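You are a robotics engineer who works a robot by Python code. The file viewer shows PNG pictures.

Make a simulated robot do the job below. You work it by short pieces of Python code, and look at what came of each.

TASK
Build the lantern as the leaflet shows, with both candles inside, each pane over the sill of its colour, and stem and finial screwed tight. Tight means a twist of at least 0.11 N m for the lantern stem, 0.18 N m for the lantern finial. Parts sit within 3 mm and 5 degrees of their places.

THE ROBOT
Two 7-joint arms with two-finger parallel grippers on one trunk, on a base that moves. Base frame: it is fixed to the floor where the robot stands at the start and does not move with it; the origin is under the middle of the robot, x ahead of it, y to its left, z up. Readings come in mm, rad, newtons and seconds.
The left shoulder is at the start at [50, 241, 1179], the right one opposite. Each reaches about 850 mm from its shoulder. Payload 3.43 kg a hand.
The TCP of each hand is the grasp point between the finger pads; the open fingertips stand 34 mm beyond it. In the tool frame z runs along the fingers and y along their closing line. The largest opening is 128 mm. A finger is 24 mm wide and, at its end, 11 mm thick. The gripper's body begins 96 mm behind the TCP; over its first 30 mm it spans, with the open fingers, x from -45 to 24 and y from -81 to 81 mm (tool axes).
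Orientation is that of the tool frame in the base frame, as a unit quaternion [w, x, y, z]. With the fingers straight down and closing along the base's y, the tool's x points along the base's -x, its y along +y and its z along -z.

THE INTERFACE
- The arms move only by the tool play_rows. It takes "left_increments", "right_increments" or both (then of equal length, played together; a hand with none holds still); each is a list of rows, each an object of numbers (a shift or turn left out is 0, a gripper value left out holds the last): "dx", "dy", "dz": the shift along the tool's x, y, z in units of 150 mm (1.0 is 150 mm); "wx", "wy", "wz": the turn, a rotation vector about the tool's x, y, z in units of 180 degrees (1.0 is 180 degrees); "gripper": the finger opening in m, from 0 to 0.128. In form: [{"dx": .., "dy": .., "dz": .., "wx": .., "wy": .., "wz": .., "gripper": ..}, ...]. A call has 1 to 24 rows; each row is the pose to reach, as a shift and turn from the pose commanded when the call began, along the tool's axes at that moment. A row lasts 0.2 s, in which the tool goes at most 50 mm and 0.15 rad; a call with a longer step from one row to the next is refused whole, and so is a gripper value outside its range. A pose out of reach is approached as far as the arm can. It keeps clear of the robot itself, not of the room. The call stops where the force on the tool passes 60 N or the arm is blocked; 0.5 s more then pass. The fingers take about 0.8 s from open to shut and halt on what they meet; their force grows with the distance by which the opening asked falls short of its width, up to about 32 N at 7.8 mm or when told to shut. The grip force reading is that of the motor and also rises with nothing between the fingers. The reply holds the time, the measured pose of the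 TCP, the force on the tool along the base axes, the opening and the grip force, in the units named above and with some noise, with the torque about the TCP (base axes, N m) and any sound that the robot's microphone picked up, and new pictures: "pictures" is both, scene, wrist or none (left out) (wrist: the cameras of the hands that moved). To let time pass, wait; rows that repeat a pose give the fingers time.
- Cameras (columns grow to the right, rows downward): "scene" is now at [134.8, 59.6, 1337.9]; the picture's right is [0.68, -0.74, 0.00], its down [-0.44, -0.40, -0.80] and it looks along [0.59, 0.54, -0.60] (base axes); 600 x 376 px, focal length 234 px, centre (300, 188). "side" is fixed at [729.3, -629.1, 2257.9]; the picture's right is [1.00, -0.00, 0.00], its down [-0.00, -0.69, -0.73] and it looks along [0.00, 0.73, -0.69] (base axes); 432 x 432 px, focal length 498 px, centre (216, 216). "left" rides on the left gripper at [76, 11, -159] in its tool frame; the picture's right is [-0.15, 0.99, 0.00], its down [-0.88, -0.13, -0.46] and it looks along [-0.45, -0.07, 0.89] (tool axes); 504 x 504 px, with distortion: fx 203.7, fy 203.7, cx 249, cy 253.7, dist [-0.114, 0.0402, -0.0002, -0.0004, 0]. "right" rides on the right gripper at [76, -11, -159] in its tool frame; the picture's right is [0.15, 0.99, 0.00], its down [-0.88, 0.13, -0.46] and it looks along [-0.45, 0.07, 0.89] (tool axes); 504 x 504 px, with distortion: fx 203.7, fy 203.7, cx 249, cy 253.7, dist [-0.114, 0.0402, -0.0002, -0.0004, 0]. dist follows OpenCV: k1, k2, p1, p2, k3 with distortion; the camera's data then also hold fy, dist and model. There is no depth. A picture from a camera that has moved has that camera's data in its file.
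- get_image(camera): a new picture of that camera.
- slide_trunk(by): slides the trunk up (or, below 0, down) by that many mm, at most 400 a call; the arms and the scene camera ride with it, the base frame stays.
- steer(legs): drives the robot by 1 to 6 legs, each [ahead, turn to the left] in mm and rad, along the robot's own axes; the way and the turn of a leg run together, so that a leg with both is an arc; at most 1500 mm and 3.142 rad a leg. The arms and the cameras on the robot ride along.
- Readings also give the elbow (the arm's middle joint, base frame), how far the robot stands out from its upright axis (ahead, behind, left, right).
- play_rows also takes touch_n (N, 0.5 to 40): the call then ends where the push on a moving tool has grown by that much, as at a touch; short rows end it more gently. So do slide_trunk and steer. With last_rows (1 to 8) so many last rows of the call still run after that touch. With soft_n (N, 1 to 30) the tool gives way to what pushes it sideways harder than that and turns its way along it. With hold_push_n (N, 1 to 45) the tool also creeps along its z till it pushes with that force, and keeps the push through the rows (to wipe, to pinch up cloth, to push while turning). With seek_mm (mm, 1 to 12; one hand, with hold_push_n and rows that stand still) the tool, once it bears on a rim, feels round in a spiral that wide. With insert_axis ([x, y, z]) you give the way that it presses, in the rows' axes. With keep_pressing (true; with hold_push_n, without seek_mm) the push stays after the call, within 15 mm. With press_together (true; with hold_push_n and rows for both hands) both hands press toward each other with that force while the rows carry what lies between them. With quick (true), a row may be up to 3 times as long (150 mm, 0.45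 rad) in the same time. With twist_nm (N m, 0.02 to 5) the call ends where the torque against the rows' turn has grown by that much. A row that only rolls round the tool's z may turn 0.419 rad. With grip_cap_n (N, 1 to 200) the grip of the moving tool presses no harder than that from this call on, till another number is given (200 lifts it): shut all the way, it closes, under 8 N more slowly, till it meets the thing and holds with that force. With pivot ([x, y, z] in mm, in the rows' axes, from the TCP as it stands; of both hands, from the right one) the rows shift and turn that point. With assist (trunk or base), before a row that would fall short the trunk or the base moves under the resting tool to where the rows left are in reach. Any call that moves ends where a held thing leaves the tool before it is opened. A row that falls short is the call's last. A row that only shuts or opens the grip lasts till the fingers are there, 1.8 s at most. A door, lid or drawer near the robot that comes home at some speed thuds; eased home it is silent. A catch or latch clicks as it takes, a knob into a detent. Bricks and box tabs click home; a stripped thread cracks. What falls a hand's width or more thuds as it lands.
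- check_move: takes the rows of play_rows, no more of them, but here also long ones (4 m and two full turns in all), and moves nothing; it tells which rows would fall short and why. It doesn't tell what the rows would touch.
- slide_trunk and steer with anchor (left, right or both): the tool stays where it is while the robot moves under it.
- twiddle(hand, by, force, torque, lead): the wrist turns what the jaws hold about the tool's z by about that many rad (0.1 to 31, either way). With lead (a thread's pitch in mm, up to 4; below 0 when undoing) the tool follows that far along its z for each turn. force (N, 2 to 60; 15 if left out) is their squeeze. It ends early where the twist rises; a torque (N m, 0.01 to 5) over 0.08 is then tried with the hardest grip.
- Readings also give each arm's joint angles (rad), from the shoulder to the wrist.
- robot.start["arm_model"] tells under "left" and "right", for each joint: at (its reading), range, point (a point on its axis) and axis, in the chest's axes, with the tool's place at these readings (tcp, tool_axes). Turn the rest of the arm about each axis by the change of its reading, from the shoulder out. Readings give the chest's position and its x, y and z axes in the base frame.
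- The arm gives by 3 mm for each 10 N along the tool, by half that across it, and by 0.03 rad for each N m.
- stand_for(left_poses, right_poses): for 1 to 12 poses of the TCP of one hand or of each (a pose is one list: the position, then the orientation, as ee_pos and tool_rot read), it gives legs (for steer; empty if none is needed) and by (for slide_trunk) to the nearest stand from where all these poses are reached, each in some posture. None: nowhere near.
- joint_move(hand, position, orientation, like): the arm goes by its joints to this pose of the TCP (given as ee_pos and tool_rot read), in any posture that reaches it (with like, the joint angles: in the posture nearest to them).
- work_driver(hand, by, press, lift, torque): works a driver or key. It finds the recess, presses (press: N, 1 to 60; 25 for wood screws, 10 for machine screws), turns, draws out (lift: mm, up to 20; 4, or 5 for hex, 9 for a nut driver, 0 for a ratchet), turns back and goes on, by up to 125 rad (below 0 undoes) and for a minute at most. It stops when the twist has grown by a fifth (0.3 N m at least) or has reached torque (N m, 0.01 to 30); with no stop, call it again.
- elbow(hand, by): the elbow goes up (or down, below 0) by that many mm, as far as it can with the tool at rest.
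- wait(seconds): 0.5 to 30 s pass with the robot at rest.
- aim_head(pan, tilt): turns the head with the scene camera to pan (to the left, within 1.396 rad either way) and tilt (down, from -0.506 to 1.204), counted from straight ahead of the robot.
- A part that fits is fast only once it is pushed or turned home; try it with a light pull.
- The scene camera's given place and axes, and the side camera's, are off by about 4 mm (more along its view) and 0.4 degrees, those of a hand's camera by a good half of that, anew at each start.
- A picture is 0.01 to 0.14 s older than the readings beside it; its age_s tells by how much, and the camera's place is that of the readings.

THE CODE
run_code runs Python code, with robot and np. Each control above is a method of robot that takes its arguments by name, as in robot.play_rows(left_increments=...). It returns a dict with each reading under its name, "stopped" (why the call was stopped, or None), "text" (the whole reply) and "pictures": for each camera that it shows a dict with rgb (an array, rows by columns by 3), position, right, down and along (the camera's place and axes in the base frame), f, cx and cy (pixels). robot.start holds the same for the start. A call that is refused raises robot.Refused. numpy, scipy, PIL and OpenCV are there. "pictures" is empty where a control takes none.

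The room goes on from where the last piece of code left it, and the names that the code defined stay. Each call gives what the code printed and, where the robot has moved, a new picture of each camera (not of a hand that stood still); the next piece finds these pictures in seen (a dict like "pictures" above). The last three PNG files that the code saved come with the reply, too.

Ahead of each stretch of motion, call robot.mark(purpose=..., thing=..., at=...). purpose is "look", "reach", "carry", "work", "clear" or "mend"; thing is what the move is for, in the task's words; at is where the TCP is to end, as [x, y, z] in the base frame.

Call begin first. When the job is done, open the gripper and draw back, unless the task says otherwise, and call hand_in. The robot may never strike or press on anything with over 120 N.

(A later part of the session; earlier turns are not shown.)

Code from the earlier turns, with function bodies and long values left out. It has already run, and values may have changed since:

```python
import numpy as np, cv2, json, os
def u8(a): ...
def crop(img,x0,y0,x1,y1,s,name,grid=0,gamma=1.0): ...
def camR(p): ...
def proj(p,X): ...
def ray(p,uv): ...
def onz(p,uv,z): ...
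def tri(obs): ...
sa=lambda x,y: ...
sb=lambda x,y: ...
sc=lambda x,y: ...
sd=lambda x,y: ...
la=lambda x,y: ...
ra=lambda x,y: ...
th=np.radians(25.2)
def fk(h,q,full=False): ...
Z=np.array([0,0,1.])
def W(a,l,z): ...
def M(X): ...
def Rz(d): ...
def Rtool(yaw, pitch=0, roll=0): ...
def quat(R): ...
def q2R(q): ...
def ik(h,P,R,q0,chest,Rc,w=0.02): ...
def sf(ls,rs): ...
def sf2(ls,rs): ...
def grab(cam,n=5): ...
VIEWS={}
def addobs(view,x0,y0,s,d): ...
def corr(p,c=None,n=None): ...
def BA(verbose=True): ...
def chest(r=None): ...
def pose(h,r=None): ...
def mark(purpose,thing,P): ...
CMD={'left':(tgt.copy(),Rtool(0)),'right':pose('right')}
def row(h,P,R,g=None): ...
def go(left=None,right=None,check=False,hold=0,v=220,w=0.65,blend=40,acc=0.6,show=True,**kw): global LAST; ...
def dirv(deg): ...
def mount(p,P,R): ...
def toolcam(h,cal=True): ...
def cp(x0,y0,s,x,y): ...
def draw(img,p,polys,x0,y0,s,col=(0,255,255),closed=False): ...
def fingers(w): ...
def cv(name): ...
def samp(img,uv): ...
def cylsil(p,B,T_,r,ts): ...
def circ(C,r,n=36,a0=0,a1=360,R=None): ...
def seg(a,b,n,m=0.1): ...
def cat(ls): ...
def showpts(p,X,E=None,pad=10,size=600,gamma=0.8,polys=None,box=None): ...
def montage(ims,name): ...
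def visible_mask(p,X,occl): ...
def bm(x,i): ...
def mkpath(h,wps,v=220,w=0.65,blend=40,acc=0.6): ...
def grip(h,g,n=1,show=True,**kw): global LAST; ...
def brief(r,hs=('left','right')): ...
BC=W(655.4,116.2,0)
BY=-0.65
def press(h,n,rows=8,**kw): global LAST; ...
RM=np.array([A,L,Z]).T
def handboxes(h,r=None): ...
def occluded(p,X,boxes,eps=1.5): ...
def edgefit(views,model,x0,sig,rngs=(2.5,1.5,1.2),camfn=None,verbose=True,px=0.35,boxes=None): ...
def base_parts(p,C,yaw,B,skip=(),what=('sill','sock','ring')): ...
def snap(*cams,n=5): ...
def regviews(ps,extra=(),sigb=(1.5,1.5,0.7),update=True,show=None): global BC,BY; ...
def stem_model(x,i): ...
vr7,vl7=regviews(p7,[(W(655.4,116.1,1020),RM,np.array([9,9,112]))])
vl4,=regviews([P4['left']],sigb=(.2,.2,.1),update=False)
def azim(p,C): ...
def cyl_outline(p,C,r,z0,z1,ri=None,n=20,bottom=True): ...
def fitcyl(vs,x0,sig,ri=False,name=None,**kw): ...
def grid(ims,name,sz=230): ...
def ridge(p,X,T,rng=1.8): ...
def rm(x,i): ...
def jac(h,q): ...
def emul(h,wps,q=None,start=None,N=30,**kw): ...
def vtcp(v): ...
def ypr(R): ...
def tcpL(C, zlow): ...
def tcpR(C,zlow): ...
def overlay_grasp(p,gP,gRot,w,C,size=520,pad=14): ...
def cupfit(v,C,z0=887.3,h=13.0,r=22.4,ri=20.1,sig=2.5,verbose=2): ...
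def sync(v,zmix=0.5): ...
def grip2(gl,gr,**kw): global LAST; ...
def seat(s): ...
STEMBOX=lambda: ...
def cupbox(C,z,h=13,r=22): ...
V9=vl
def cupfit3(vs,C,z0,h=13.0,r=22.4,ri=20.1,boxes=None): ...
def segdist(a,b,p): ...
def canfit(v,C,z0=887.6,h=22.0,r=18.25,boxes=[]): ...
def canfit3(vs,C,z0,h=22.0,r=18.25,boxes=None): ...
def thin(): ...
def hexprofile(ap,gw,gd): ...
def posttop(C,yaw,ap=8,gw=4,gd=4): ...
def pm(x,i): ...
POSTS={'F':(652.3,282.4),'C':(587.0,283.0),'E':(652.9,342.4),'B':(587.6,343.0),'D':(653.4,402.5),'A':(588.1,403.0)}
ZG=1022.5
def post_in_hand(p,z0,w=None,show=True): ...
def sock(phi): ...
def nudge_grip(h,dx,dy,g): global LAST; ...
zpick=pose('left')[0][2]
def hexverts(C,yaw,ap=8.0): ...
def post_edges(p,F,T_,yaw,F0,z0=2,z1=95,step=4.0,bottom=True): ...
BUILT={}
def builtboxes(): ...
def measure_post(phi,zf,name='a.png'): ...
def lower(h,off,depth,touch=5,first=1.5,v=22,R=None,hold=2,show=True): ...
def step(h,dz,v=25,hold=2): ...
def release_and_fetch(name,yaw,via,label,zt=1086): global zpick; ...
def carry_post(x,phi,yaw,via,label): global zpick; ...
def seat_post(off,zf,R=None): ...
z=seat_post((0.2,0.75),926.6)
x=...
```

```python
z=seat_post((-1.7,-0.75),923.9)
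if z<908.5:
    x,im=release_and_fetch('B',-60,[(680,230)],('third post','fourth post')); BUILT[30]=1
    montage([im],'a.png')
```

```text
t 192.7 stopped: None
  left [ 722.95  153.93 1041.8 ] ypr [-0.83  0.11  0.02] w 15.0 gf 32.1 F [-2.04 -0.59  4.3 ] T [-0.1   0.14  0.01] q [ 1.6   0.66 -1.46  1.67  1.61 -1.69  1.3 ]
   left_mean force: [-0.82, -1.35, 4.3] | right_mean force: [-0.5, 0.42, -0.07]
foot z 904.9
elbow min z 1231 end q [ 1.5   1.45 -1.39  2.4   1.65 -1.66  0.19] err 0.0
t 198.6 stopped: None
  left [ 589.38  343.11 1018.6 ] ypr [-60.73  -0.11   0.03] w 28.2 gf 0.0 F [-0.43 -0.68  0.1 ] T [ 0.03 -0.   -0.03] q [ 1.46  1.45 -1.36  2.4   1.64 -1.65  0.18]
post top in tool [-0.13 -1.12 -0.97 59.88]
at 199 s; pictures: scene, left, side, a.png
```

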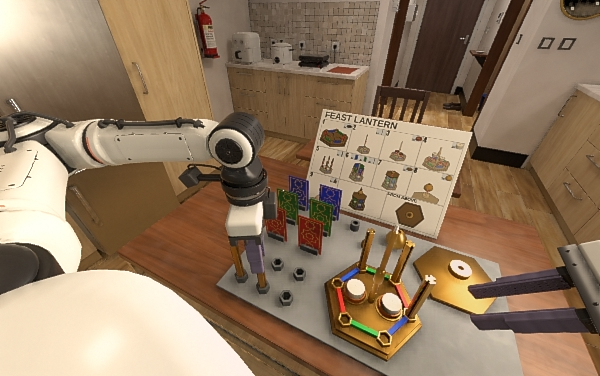

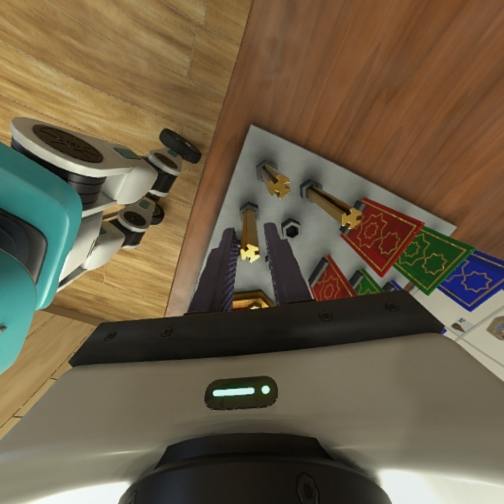

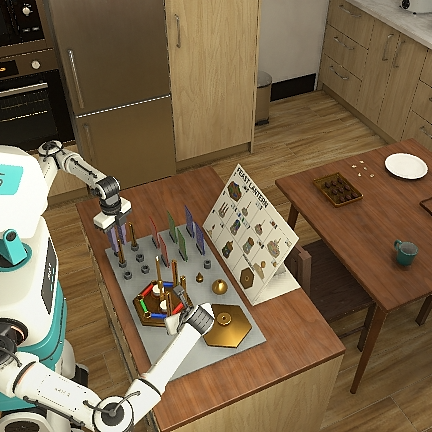

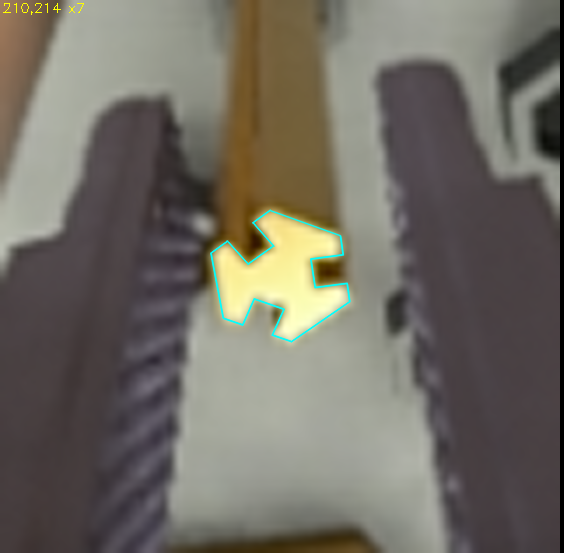

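```python
off,xq,vs=carry_post(x,210,0,[],'fourth post')
```

```text
t 199.2 stopped: None
  left [ 587.85  341.73 1019.7 ] ypr [-60.73  -0.11   0.03] w 14.8 gf 32.1 F [-0.3  -0.63 -1.  ] T [ 0.01  0.03 -0.01] q [ 1.46  1.45 -1.36  2.4   1.64 -1.65  0.19]
t 202.4 stopped: None
  left [ 590.46   81.89 1059.9 ] ypr [-0.38 -0.11 -0.02] w 14.8 gf 32.0 F [-0.42  0.75 -0.4 ] T [-0.03  0.03  0.  ] q [ 1.68  0.46 -1.48  1.95  1.71 -1.67  1.79]
fit [655.1  116.93  -0.37] +- [0.61 0.6  0.21] n/med [(65, 0.23), (72, 0.12), (70, 0.13)]
  view shifts [[-0.3, -0.5, 0.7, 0.6, -0.4, -0.3], [0.0, -0.1, -0.1, 0.2, 0.1, 0.2], [-0.0, -0.0, 0.3, 0.0, -0.2, -0.0]]
fit [591.    82.04 927.44   0.1    1.7 ] +- [0.35 0.27 0.62 0.54 0.48] n/med [(34, 0.3), (28, 0.25), (46, 0.46)]
vtcp [ 590.58   81.81 1058.37] [-0.48 -0.07 -0.09] foot by tcp [0.83 1.75] FOOT OFFSET [1.1  2.19] z 927.4 lean/100 [0.1 1.7] yaw err -0.11
at 202 s; pictures: scene, left, side, a.png
```

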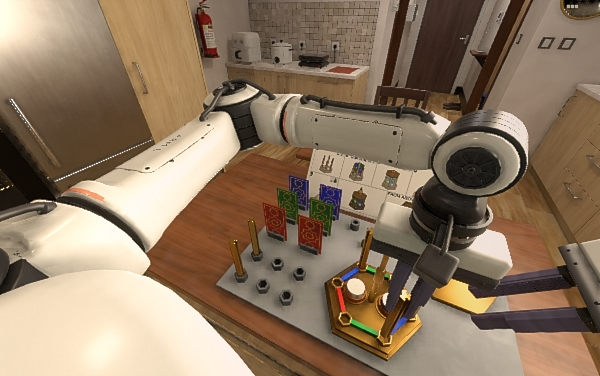

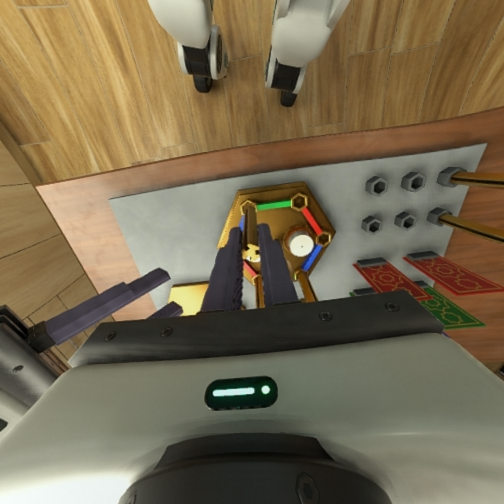

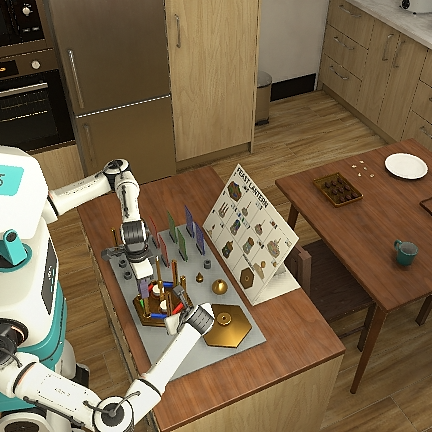

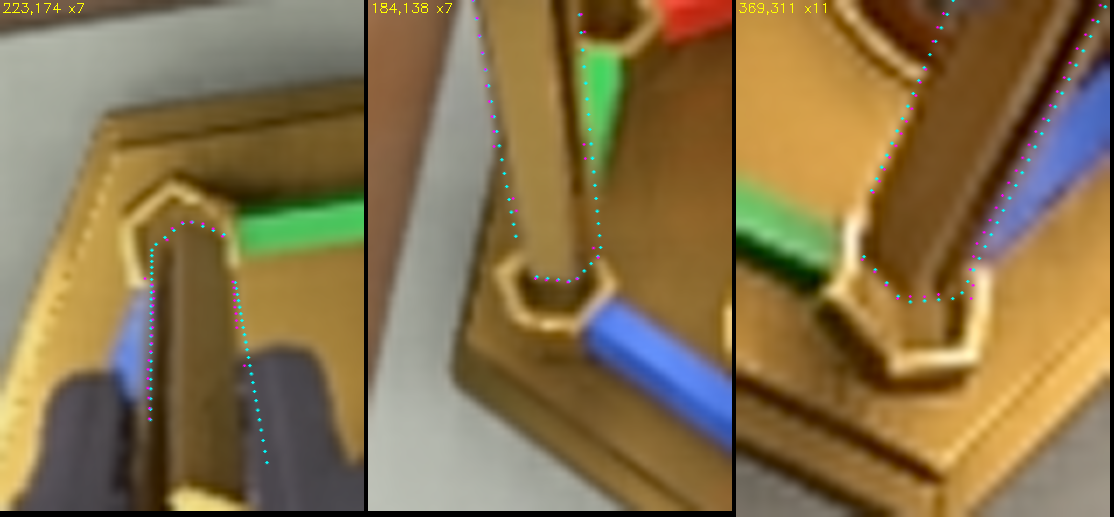

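```python
z=seat_post((1.0,1.95),927.4)
if z<908.5:
    x,im=release_and_fetch('D',0,[(592,190)],('fourth post','fifth post')); BUILT[210]=1
    montage([im],'a.png')
```

```text
t 204.5 stopped: stopped in row 8 (left hand): the force on the tool changed by as much as was asked; the commanded pose now lies on the row's line, as far along as the tool got
  left [ 589.3    79.89 1036.8 ] ypr [-0.49 -0.36  0.04] w 14.8 gf 32.2 F [ 0.94 -0.11  0.7 ] T [-0.   -0.1  -0.02] q [ 1.64  0.46 -1.5   1.97  1.66 -1.64  1.8 ]
   stopped in row 8 (left hand): the force on the tool changed by as much as was asked; the commanded pose now lies on the row's line, as far along as the tool got
foot z 905.0
elbow min z 1232 end q [ 1.54  1.51 -1.44  2.13  1.62 -1.66  0.91] err 0.0
t 209.5 stopped: None
  left [ 653.86  402.62 1022.1 ] ypr [-0.49 -0.11 -0.02] w 28.0 gf 0.1 F [ 0.05 -0.13  0.3 ] T [0.03 0.01 0.02] q [ 1.47  1.52 -1.38  2.14  1.62 -1.65  0.91]
post top in tool [ 0.16 -2.24  2.37  0.05]
at 210 s; pictures: scene, left, side, a.png
```

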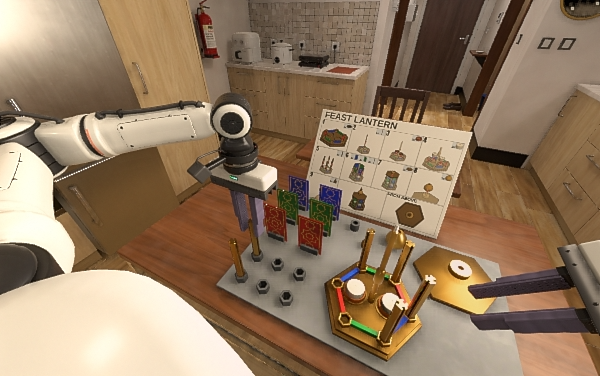

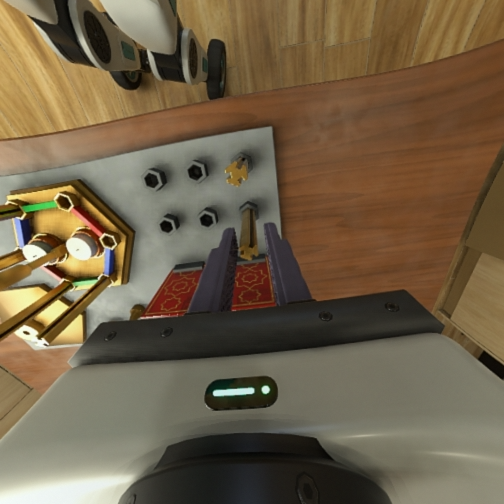

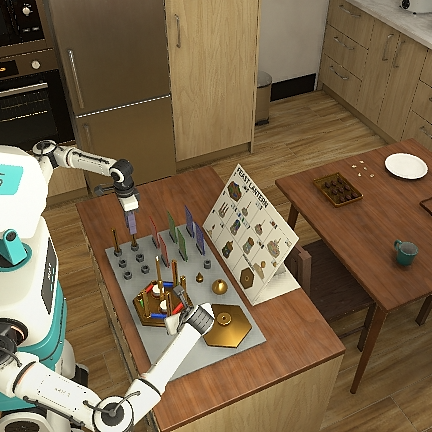

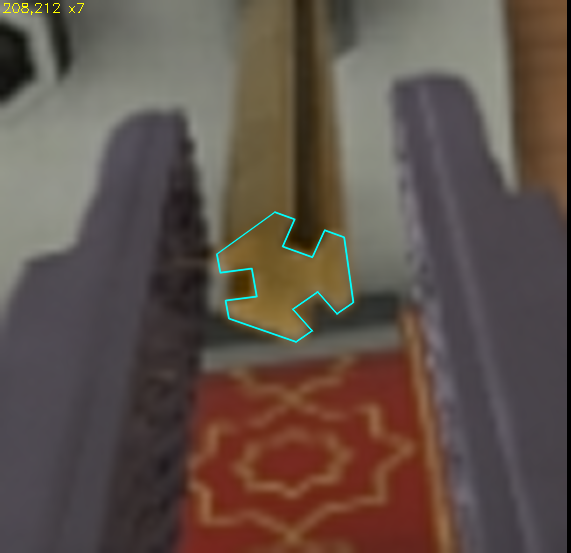

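```python
off,xq,vs=carry_post(x,90,-60,[],'fifth post')
for yaw in (-60,0):
    Rg=Rtool(yaw); a_,l_=POSTS['A']
    lw=[(W(656,192,1090),None),(W(a_,l_,1080),Rg),(W(a_,l_,ZG),Rg),(W(a_,l_,1084),Rg),(W(590,155,1084),Rg)]
    for o in emul('left',lw,N=40,blend=[14,14,0,14])[9::4]: print(yaw,o[0],o[1],o[2],round(o[3],1))
```

```text
t 210.4 stopped: None
  left [ 653.61  399.97 1023.  ] ypr [-0.49 -0.14  0.09] w 15.4 gf 32.3 F [-0.13 -0.05 -0.2 ] T [ 0.04 -0.01 -0.02] q [ 1.47  1.51 -1.38  2.14  1.62 -1.66  0.92]
t 213.5 stopped: None
  left [ 655.79  190.18 1062.2 ] ypr [-60.73  -0.07   0.14] w 15.4 gf 31.4 F [ 0.03  0.54 -0.5 ] T [-0.    0.01 -0.01] q [ 1.59  0.82 -1.37  1.99  1.67 -1.76  0.42]
fit [655.18 116.8   -0.28] +- [0.61 0.62 0.26] n/med [(41, 0.12), (63, 0.11), (59, 0.12)]
  view shifts [[-0.2, -0.2, 0.3, 0.3, -0.1, -0.1], [-0.0, -0.0, -0.2, 0.2, 0.0, 0.0], [-0.0, -0.1, 0.2, -0.0, -0.0, 0.1]]
fit [655.29 192.35 927.37   0.25  -0.17] +- [0.29 0.39 0.84 0.5  0.65] n/med [(42, 0.23), (22, 0.52), (45, 0.15)]
vtcp [ 655.1   191.66 1062.26] [-60.71  -0.08   0.06] foot by tcp [-0.24 -0.23] FOOT OFFSET [-0.25  0.55] z 927.4 lean/100 [ 0.25 -0.17] yaw err -0.43
-60 [ 1.62  1.12 -1.3   2.18  1.78 -1.82  0.34] [ 555.49  560.18 1244.5 ] [ 628.03  278.92 1321.88] 0.0
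-60 [ 1.61  1.41 -1.27  2.3   1.81 -1.82  0.17] [ 485.71  614.92 1240.17] [ 605.04  350.37 1318.5 ] 0.0
-60 [ 1.57  1.65 -1.3   2.36  1.76 -1.76 -0.02] [ 418.01  643.73 1237.02] [ 588.09  403.06 1296.26] 0.0
-60 [ 1.56  1.65 -1.3   2.36  1.76 -1.76 -0.02] [ 417.91  643.76 1237.02] [ 588.09  403.06 1295.88] 0.0
-60 [ 1.61  1.44 -1.25  2.35  1.84 -1.82  0.2 ] [ 477.11  619.66 1240.41] [ 588.48  352.04 1320.  ] 0.0
-60 [ 1.62  1.15 -1.27  2.32  1.83 -1.81  0.46] [ 550.33  565.41 1245.03] [ 589.05  276.89 1320.  ] 0.0
-60 [ 1.64  0.86 -1.31  2.22  1.79 -1.79  0.64] [ 602.68  495.48 1251.12] [ 589.61  203.16 1320.  ] 0.0
-60 [ 1.65  0.71 -1.34  2.13  1.77 -1.78  0.7 ] [ 622.2   452.08 1254.88] [ 589.94  160.39 1320.  ] 0.0
0 [ 1.64  1.08 -1.32  2.16  1.77 -1.81  0.72] [ 565.21  549.33 1247.6 ] [ 632.16  266.01 1322.49] 0.0
0 [ 1.64  1.28 -1.31  2.25  1.8  -1.81  0.88] [ 518.82  592.86 1244.21] [ 615.28  318.43 1320.01] 0.0
0 [ 1.64  1.5  -1.3   2.32  1.81 -1.82  0.99] [ 461.92  627.22 1240.03] [ 598.41  370.84 1317.52] 0.0
0 [ 1.58  1.66 -1.37  2.37  1.72 -1.72  1.02] [ 415.19  644.56 1235.59] [ 588.06  403.   1281.75] 0.0
0 [ 1.65  1.61 -1.29  2.34  1.82 -1.83  1.06] [ 429.96  639.98 1237.79] [ 588.1   397.3  1318.16] 0.0
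0 [ 1.65  1.28 -1.3   2.34  1.84 -1.8   1.39] [ 518.33  593.15 1245.69] [ 588.76  310.52 1320.  ] 0.0
0 [ 1.66  0.94 -1.34  2.25  1.81 -1.77  1.64] [ 590.42  515.34 1254.73] [ 589.44  221.91 1320.  ] 0.0
0 [ 1.67  0.72 -1.37  2.14  1.78 -1.76  1.74] [ 620.39  455.53 1260.66] [ 589.89  162.43 1320.  ] 0.0
at 214 s; pictures: scene, left, side, a.png
```

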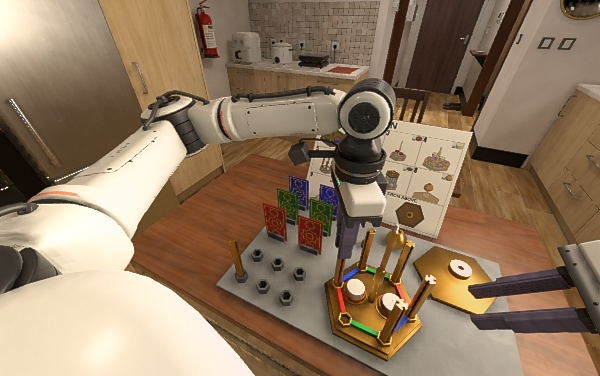

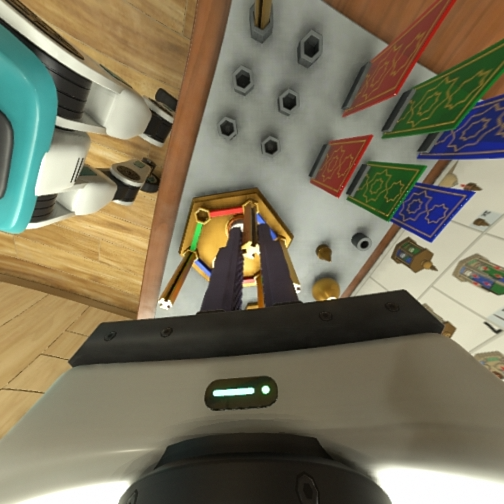

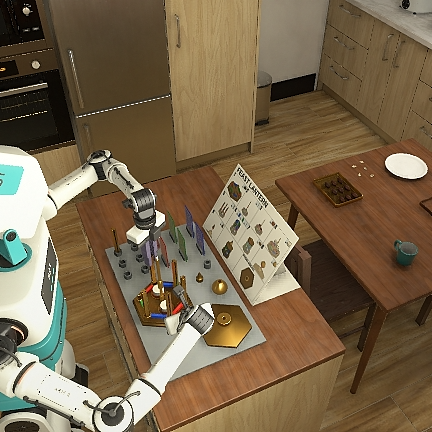

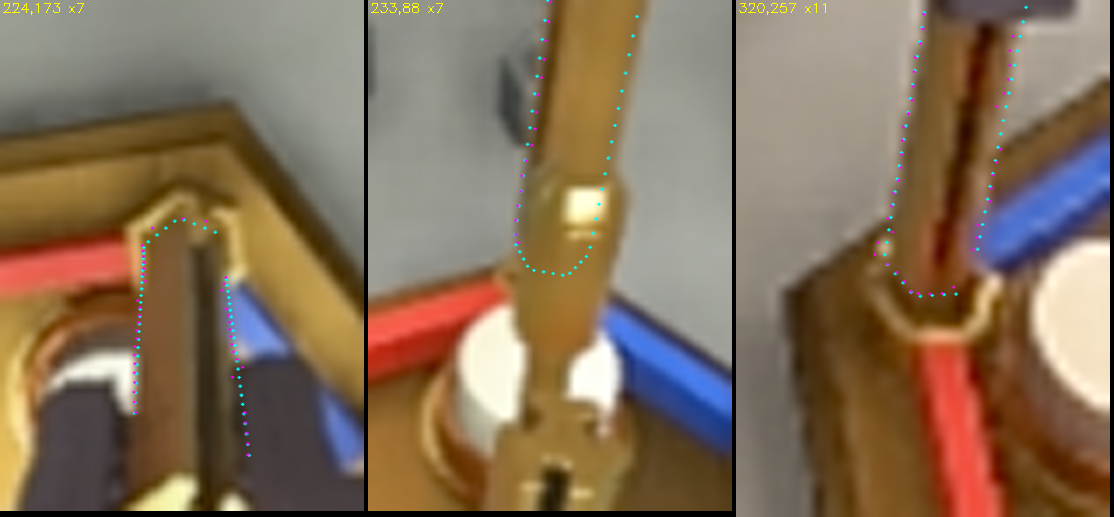

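```python
z=seat_post((-0.25,0.3),927.4)
if z<908.5:
    x,im=release_and_fetch('A',-60,[],('fifth post','sixth post')); BUILT[90]=1
    montage([im],'a.png')
```

```text
t 215.6 stopped: stopped in row 8 (left hand): the force on the tool changed by as much as was asked; the commanded pose now lies on the row's line, as far along as the tool got
  left [ 655.22  191.55 1040.7 ] ypr [-60.59  -0.19   0.54] w 15.4 gf 31.7 F [0.04 0.31 0.2 ] T [ 0.02 -0.01 -0.03] q [ 1.57  0.83 -1.42  2.01  1.62 -1.71  0.42]
   stopped in row 8 (left hand): the force on the tool changed by as much as was asked; the commanded pose now lies on the row's line, as far along as the tool got
foot z 905.6
elbow min z 1236 end q [ 1.51  1.67 -1.4   2.38  1.65 -1.64 -0.05] err 0.0
t 220.3 stopped: None
  left [ 589.07  401.39 1023.7 ] ypr [-60.59  -0.19   0.54] w 28.2 gf 0.1 F [-0.54  0.03 -0.2 ] T [ 0.   -0.01  0.03] q [ 1.45  1.67 -1.34  2.38  1.65 -1.64 -0.05]
post top in tool [ 1.4   0.04  4.08 59.34]
at 220 s; pictures: scene, left, side, a.png
```

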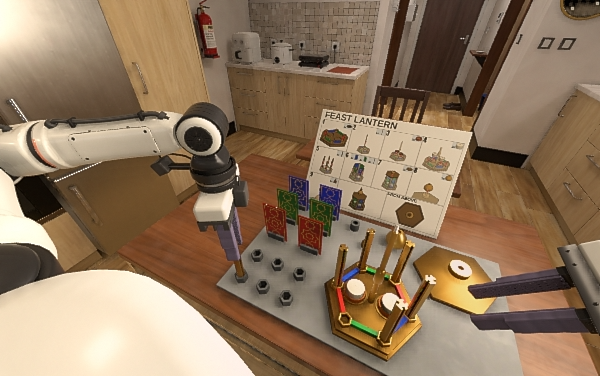

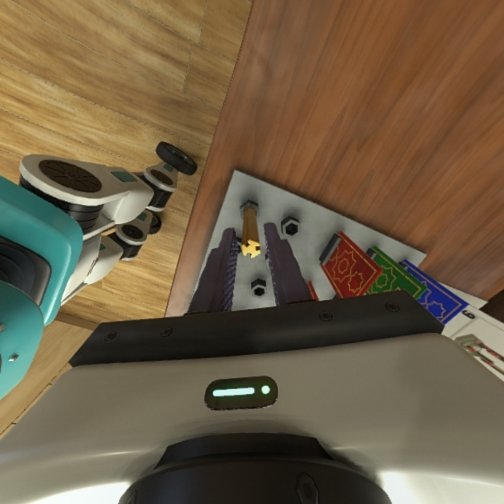

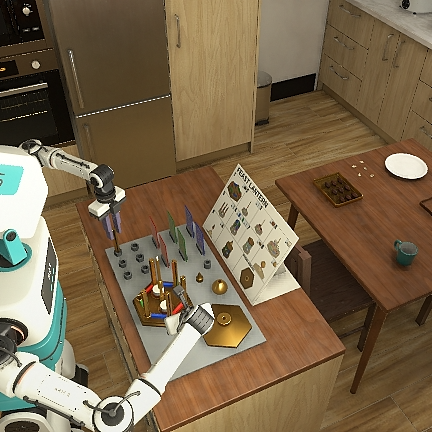

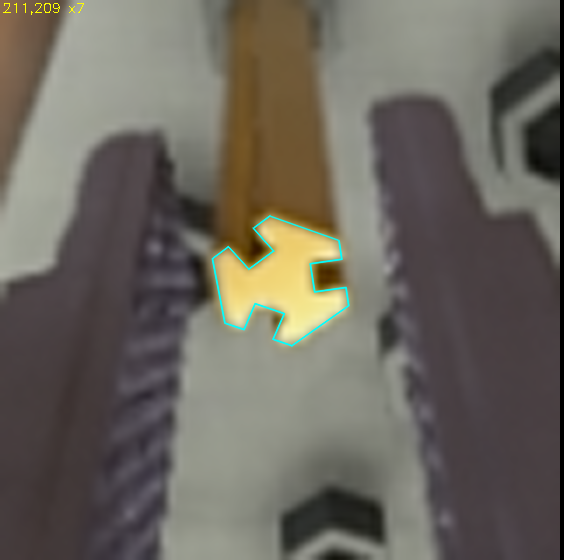

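```python
off,xq,vs=carry_post(x,150,-60,[],'sixth post')
```

```text
t 221.2 stopped: None
  left [ 589.02  401.3  1023.7 ] ypr [-60.59  -0.19   0.54] w 15.0 gf 31.3 F [-0.05  0.36  0.9 ] T [-0.01  0.05  0.  ] q [ 1.45  1.67 -1.34  2.38  1.65 -1.64 -0.05]
   left_mean force: [0.03, 0.13, -0.05] | right_mean force: [-0.23, -0.06, -0.02]
t 224.2 stopped: None
  left [ 588.9   155.12 1057.9 ] ypr [-60.59  -0.19   0.54] w 15.0 gf 32.2 F [-0.13 -0.27  0.1 ] T [0.02 0.01 0.01] q [ 1.62  0.7  -1.4   2.15  1.71 -1.72  0.7 ]
fit [655.24 116.32  -0.28] +- [0.63 0.63 0.48] n/med [(28, 0.12), (62, 0.13), (25, 0.34)]
  view shifts [[-0.1, -0.6, 0.4, 0.6, -0.2, -0.2], [0.0, 0.3, -0.0, -0.1, 0.1, 0.1], [-0.1, -0.3, 0.1, 0.4, -0.2, -0.0]]
fit [588.53 155.51 921.36  -0.23  -0.45] +- [0.26 0.3  0.63 0.46 0.67] n/med [(48, 0.39), (35, 0.24), (43, 0.45)]
vtcp [ 588.34  153.51 1058.4 ] [-60.68  -0.05   0.44] foot by tcp [-1.15 -0.23] FOOT OFFSET [-1.94  1.37] z 921.4 lean/100 [-0.23 -0.45] yaw err -0.41
at 224 s; pictures: scene, left, side, a.png
```

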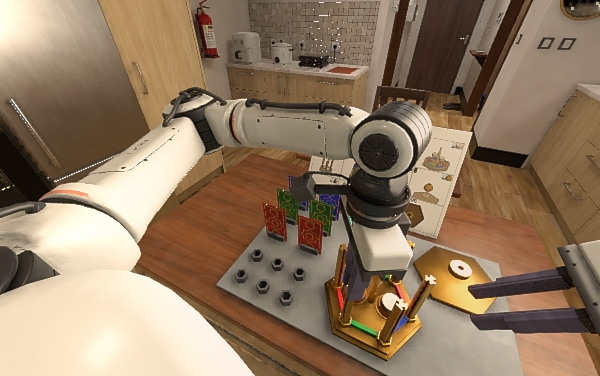

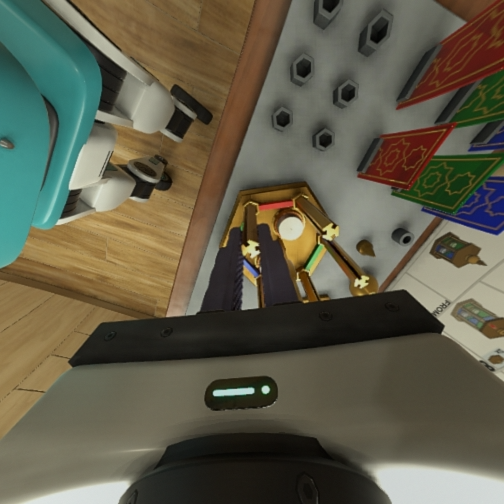

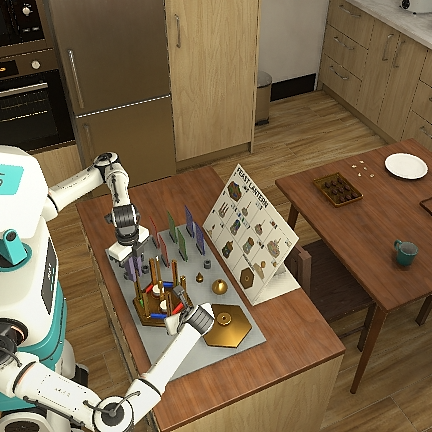

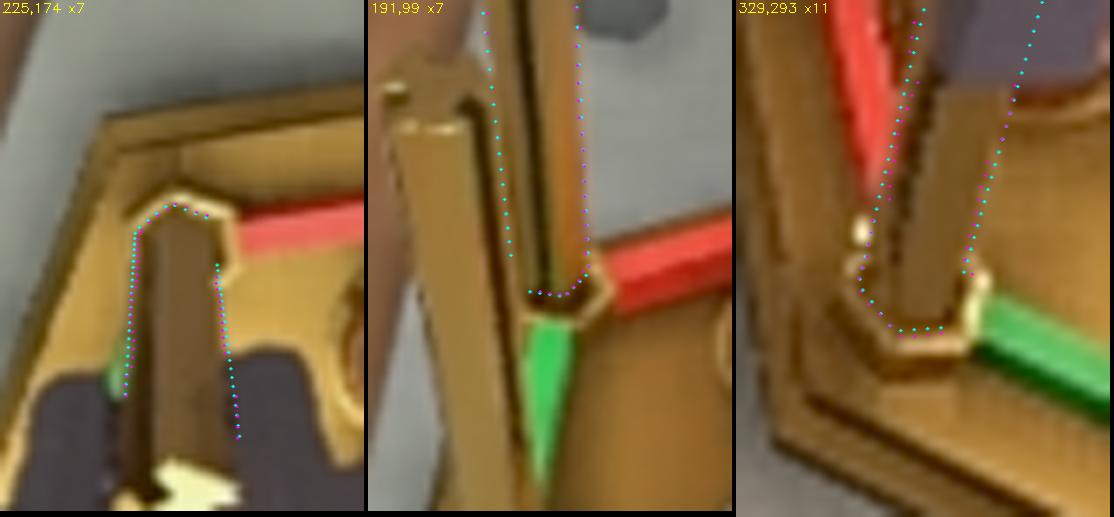

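```python
z=seat_post((-1.9,1.2),921.4)
def pane_corners(C,yaw,w,h,t,tilt=0,lean=0):
    n=dirv(yaw); u=dirv(yaw+90); up=Z+u*tilt+n*lean; up=up/np.linalg.norm(up); u=u-up*(u@up); u/=np.linalg.norm(u); n=np.cross(u,up)
    return (lambda s,k,z: C+n*s*t/2+u*k*w/2+up*z*h),n,u,up   # C: middle of the lower edge
def pane_edges(p,C,yaw,w,h,t,C0,yaw0,tilt=0,lean=0,z0=0.15,z1=0.95,top=True,bottom=False,nn=10):
    c,n,u,up=pane_corners(C,yaw,w,h,t,tilt,lean); d=p['position']-C0; dn=d@dirv(yaw0); du=d@dirv(yaw0+90); s=1 if dn>0 else -1; ls=[]
    for k in (1,-1):
        sk=-s if du*k>33 else s
        ls.append(seg(c(sk,k,z0),c(sk,k,z1),nn,0))
        if abs(dn)<2.5: ls.append(seg(c(-sk,k,z0),c(-sk,k,z1),nn,0))
    if top: ls.append(seg(c(-s,1,1),c(-s,-1,1),8))
    if bottom: ls.append(seg(c(s,1,0),c(s,-1,0),10,0.05))
    return cat(ls)
PANES={'red2':(729,291.5),'red1':(729.7,391.5),'green2':(798.8,291),'green1':(799.5,391),'blue2':(869,290.5),'blue1':(869.7,390.5)}
v8=corr(VIEWS['left8']); vv=[v8,V9,vl7,vl4,vs[0],cv('left2'),cv('right3'),cv('scene1')]
def rackboxes(ex): return [(W(a,l,947),RM,np.array([2.5,33.5,60])) for k,(a,l) in PANES.items() if k!=ex]
res={}; ims=[]
for k,(a,l) in PANES.items():
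    C0=W(a,l,887.4)
    for v in vv: v['boxes']=rackboxes(k)+(handboxes(v['cam'],v['r']) if 'r' in v and v['cam']!='scene' else [])
    def md(x,i): return pane_edges(vv[i],W(x[0],x[1],887.4),x[2],x[3],x[4],3,C0,-0.5,lean=x[5])
    x,E=edgefit(vv,md,[a,l,-0.5,65,118.7,0],[2,2,1.5,1.5,1.5,.02],rngs=(2.5,1.5,1.0),verbose=False); res[k]=x; print(k,x,[int((e[2]>0).sum()) for e in E])
    if k=='red2': ims=[showpts(vv[i],md(x,i)[0],E[i],size=420) for i in (0,2,3,4)]
montage(ims,'a.png')
```

```text
t 226.0 stopped: None
  left [ 592.23  154.   1042.6 ] ypr [-60.58  -0.11   0.4 ] w 15.0 gf 32.1 F [-1.15 -0.56  2.9 ] T [ 0.03  0.13 -0.02] q [ 1.58  0.71 -1.42  2.15  1.66 -1.7   0.69]
   left_mean force: [-1.31, -0.03, 3.44] | right_mean force: [-0.37, -0.06, -0.01]
foot z 906.3
red2 [732.29 291.58  -0.75  64.56 118.76  -0.03] [24, 13, 25, 27, 28, 28, 25, 24]
red1 [733.34 391.7   -0.58  63.78 117.45  -0.03] [9, 0, 0, 26, 12, 25, 14, 27]
green2 [802.26 290.65  -0.72  64.41 118.75  -0.03] [21, 5, 25, 28, 24, 22, 24, 23]
green1 [803.55 390.75  -0.98  64.93 117.05  -0.03] [4, 0, 2, 23, 4, 28, 12, 21]
blue2 [872.51 290.16  -0.6   64.74 118.01  -0.03] [25, 0, 19, 28, 10, 28, 28, 23]
blue1 [872.88 390.03  -0.25  64.24 118.02  -0.02] [8, 0, 2, 27, 3, 25, 4, 22]
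at 226 s; pictures: scene, left, side, a.png
```

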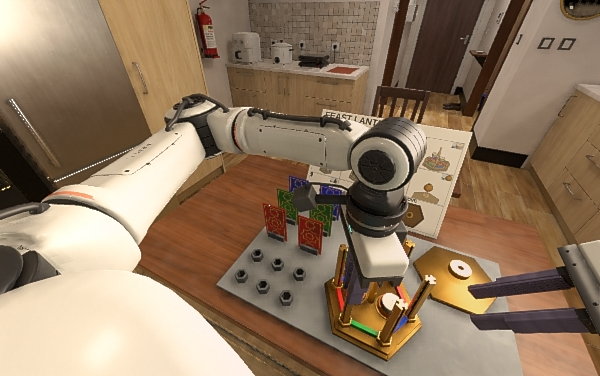

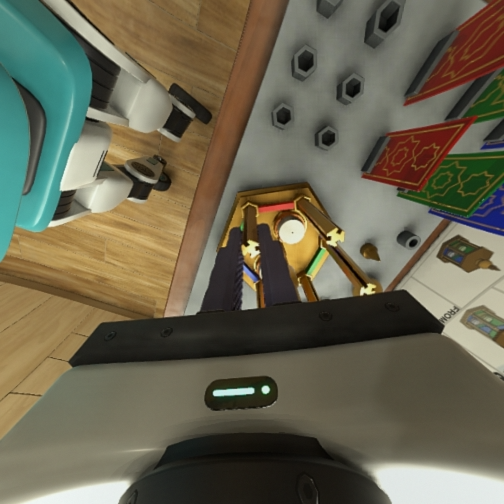

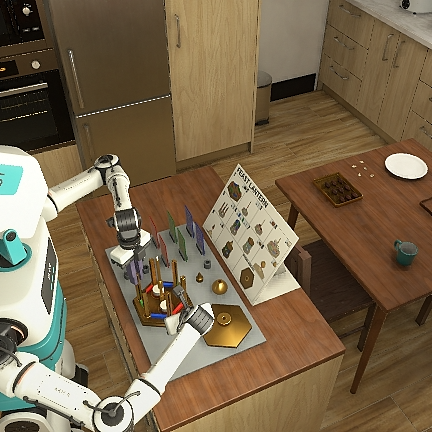

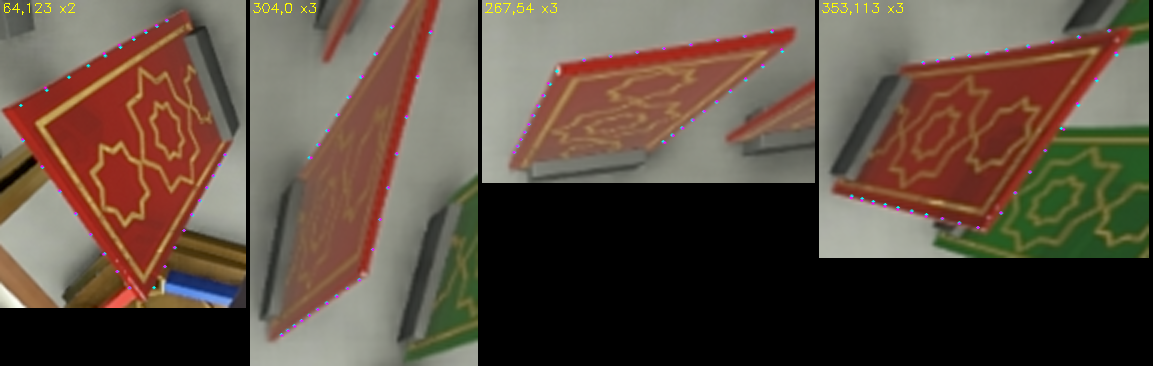

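```python
BUILT[150]=1
PB={'red2':(732.1,291.6),'red1':(732.9,391.7),'green2':(802.1,290.7),'green1':(803.0,390.7),'blue2':(872.2,290.1),'blue1':(872.8,390.1)}
PW,PH,PT=64.5,118.5,3.0; PITCH=-15; OV=27
def pane_tcp(C,zbot,R): return C*[1,1,0]+Z*(zbot+PH-OV)-R@np.array([0,0,34.])
def sill(psi): return BC+dirv(BY+psi)*75*np.cos(np.pi/6)
Rg=Rtool(-90.6,PITCH); g=pane_tcp(W(*PB['red2'],0),887.4,Rg); print(M(g))
P=pose('left')[0]
lw1=[(P+Z*50,None),(W(700,270,1088),Rtool(-85,-12)),(g+Z*55,Rg),(g,Rg)]
o=emul('left',lw1,N=12,blend=[14,30,14]); print(o[-1])
Rp=Rtool(-150+BY,PITCH); t=pane_tcp(sill(300),1043,Rp); print(M(t))
lw2=[(g+Z*60,None),(W(745,200,1180),Rtool(-115,PITCH)),(W(745,100,t[2]+22),Rtool(-140,PITCH)),(t+Z*22,Rp),(t,Rp)]
for e in emul('left',lw2,q=o[-1][0],start=(g,Rg),N=30,blend=[25,40,30,10])[2::3]: print(e[0],e[1],e[2],round(e[3],1))
# stem top from recent views
pr,=snap('right',n=3)
montage([crop(vs[0]['rgb'],330,255,400,320,8,None,10),crop(vs[2]['rgb'],380,215,420,255,12,None,10)],'a.png')
print(proj(vs[0],BC+Z*1129),proj(vl7,BC+Z*1129),proj(cv('scene3'),W(860.9,204.3,1111)))
```

```text
[ 732.19  300.4  1011.74]
(array([ 1.37,  1.23, -1.3 ,  1.84,  1.69, -1.46, -0.69]), array([ 530.9 ,  582.52, 1212.52]), array([ 732.86,  361.53, 1239.7 ]), np.float64(2.1268859807002749e-13))
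[ 695.08   64.28 1167.34]
[ 1.39  1.22 -1.29  1.83  1.71 -1.49 -0.68] [ 531.8   581.97 1215.39] [ 732.86  361.53 1252.06] 0.0
[ 1.46  1.21 -1.25  1.82  1.75 -1.58 -0.66] [ 536.6   578.27 1223.91] [ 733.04  360.12 1288.58] 0.0
[ 1.55  1.08 -1.22  1.73  1.79 -1.7  -0.71] [ 564.67  550.22 1235.26] [ 744.73  330.19 1332.84] 0.0
[ 1.63  0.91 -1.2   1.59  1.83 -1.81 -0.81] [ 594.53  508.8  1252.23] [ 759.44  289.27 1374.57] 0.0
[ 1.7   0.74 -1.2   1.44  1.85 -1.89 -0.93] [ 616.    463.3  1269.67] [ 772.16  244.7  1404.53] 0.0
[ 1.72  0.61 -1.21  1.32  1.84 -1.92 -1.07] [ 628.09  423.71 1278.25] [ 781.49  202.66 1412.28] 0.0
[ 1.74  0.47 -1.22  1.2   1.83 -1.94 -1.22] [ 634.81  381.8  1285.83] [ 787.68  157.93 1415.72] 0.0
[ 1.74  0.38 -1.22  1.19  1.85 -1.96 -1.29] [ 636.34  352.51 1288.85] [ 767.93  114.71 1417.28] 0.0
[ 1.72  0.35 -1.22  1.25  1.86 -1.94 -1.29] [ 637.43  344.74 1283.11] [ 748.21   94.58 1407.64] 0.0
[ 1.7   0.36 -1.22  1.28  1.85 -1.92 -1.29] [ 638.5   347.83 1276.18] [ 748.21   94.58 1395.28] 0.0
[319.97 368.26] [250.21 291.05] [368.6  159.09]
at 226 s; pictures: a.png
```

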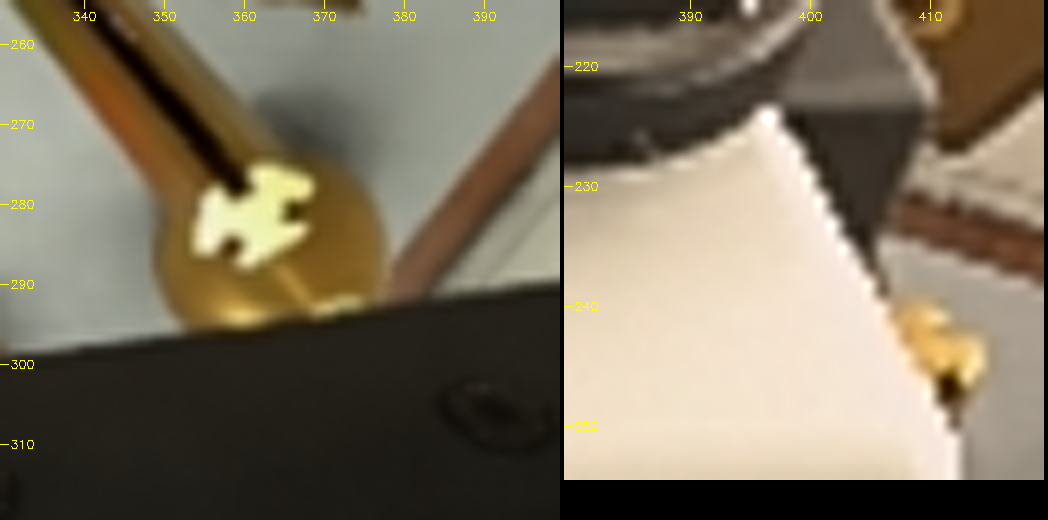

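```python
CMD['left']=(pose('left')[0],CMD['left'][1])
mark('clear','sixth post',P+Z*50); grip('left',0.026,show=False)
mark('reach','first red pane',g)
go(left=lw1,v=190,blend=[14,30,14],hold=1)
def pane_at_pick(name,nm='a.png'):
    pl,=snap('left',n=4); v=corr(pl); v['boxes']=thin()[:6]+[(W(a-1.6,l,947),RM,np.array([3.5,33.5,60])) for k,(a,l) in PB.items() if k!=name and k not in DONE]
    C0=W(*PB[name],887.4)
    def md(x,i): return pane_edges(v,W(x[0],x[1],887.4),x[2],PW,PH,PT,C0,-0.6,lean=x[3],z0=0.02,z1=0.98)
    x,E=edgefit([v],md,list(PB[name])+[-0.6,-0.028],[2,2,.5,.008],rngs=(3,1.5,1.0))
    P,R=vtcp(v); tip=P+R@np.array([0,0,34.]); d=W(x[0],x[1],0)-tip*[1,1,0]; print('pane foot minus fingertip centre',M(d)[:2],'tip z',round(tip[2],1),ypr(R))
    montage([showpts(v,md(x,0)[0],E[0],size=640,box=(205,150,295,275))],nm); return M(d)[:2]
DONE=[]
d=pane_at_pick('red2')
```

```text
t 231.4 stopped: None
  left [ 734.21  298.83 1011.4 ] ypr [-91.12 -14.86   0.32] w 26.1 gf 0.1 F [-0.17 -0.36  0.1 ] T [ 0.03 -0.    0.01] q [ 1.37  1.22 -1.3   1.83  1.69 -1.46 -0.69]
fit [732.57 291.75  -0.58  -0.03] +- [0.48 1.52 0.31 0.  ] n/med [(27, 0.13)]
pane foot minus fingertip centre [-0.07  2.  ] tip z 977.6 [-91.06 -14.9    0.32]
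at 231 s; pictures: scene, right, left, side, a.png
```

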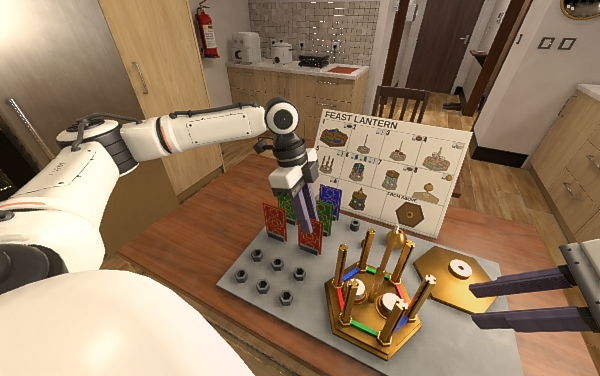

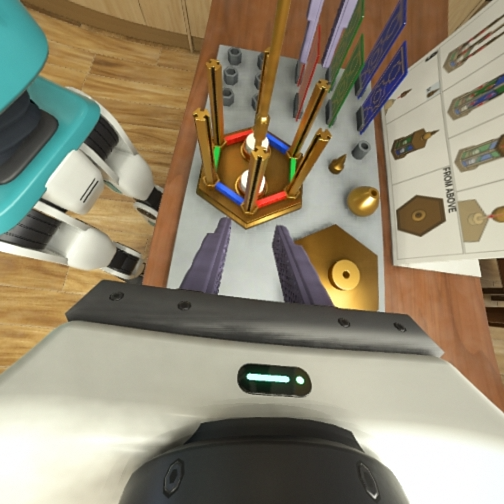

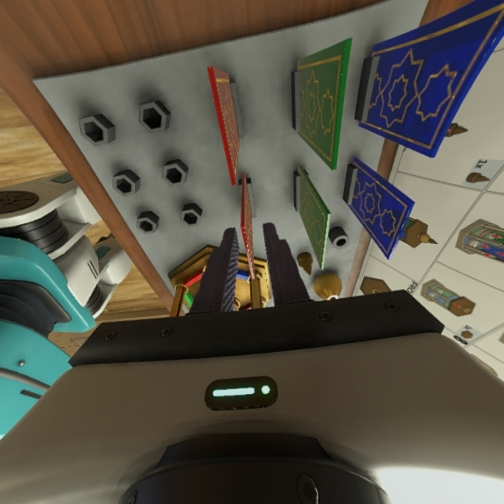

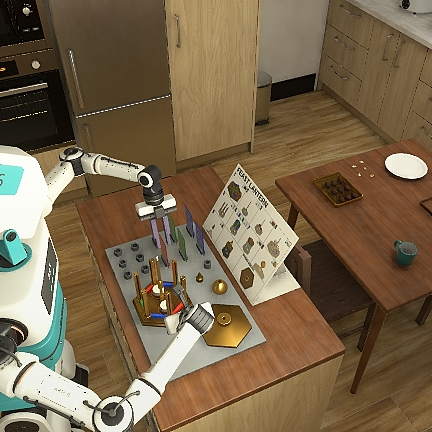

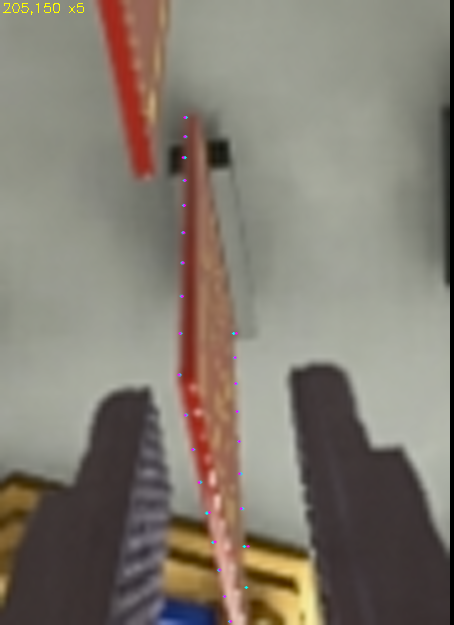

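```python
zpb=pose('left')[0][2]; grip('left',0.0); zpick=(zpb+pose('left')[0][2])/2
ZT=1038.0
def top_pts(phi,C,yaw=0): return posttop(C,BY+yaw+(0 if phi%120==30 else 60))
def top_edges(phi,C,yaw=0):
    pts=top_pts(phi,C,yaw); return cat([seg(pts[k],pts[(k+1)%18],[1,2,2,2,1,4][k%6],0.3 if k%6 in(1,2,3) else (0.5 if k%6<5 else 0.2)) for k in range(18)])
def post_sil(p,phi,F,T_,z0=16,z1=128,n=14):
    az=azim(p,sock(phi)); ang=np.array([BY+60*j for j in range(6)]); lat=np.sin(np.radians(ang-az)); V=hexverts(F,BY); ax=(T_-F)/np.linalg.norm(T_-F)
    return cat([seg(V[j]+ax*z0,V[j]+ax*z1,n,0.0) for j in (lat.argmax(),lat.argmin())])
def postbox(ph,m=0): return (sock(ph)+Z*972,Rz(np.degrees(th)+ph),np.array([8.5+m,9+m,66]))
ps=snap('right','scene',n=6); vr,vsn=regviews(ps,builtboxes(),show='a.png')
PT_={}; ims=[]
for ph in (30,90,150,210,270,330):
    S_=sock(ph); bx=STEMBOX()+[postbox(q) for q in BUILT if q!=ph]+thin()
    vv=[vr,vsn]
    def md(x,i): 
        T_=S_+W(x[0],x[1],x[2]); return cat([top_edges(ph,T_),post_sil(vv[i],ph,S_+W(x[3],x[4],905.8),T_)])
    x,E=edgefit(vv,md,[0,0,ZT,0,0],[1.5,1.5,1,.4,.4],rngs=(1.5,1.2,1.0),boxes=bx,verbose=False); PT_[ph]=x; print(ph,x)
    ims.append([showpts(v,top_pts(ph,S_+W(*x[:3])),None,pad=5,size=225,polys=[np.vstack([top_pts(ph,S_+W(*x[:3]))]*2)]) for v in vv])
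grid([[i[0] for i in ims],[i[1] for i in ims]],'b.png')
```

```text
t 232.2 stopped: None
  left [ 734.03  298.91 1011.4 ] ypr [-91.12 -14.86   0.32] w 1.8 gf 32.2 F [-1.31  0.51  0.9 ] T [ 0.07  0.07 -0.02] q [ 1.37  1.22 -1.3   1.83  1.69 -1.46 -0.69]
   left_mean force: [-0.12, -0.4, 0.12] | right_mean force: [-0.01, -0.05, -0.31]
fit [655.49 117.28  -0.43] +- [0.75 0.74 0.54] n/med [(59, 0.11), (41, 0.09)]
  view shifts [[-0.5, 0.5, 0.1, -0.4, -0.4, -0.2], [0.0, -0.2, 0.3, 0.2, -0.2, -0.0]]
30 [   0.36    0.01 1037.39   -0.01   -0.05]
90 [   1.26   -0.08 1036.88    0.09   -0.  ]
150 [   0.47    0.52 1037.24    0.16    0.12]
210 [  -0.38    0.09 1037.49    0.07   -0.03]
270 [  -0.62   -0.56 1037.82   -0.16   -0.2 ]
330 [  -0.22   -0.2  1037.64   -0.08    0.06]
at 232 s; pictures: scene, left, side, a.png, b.png
```

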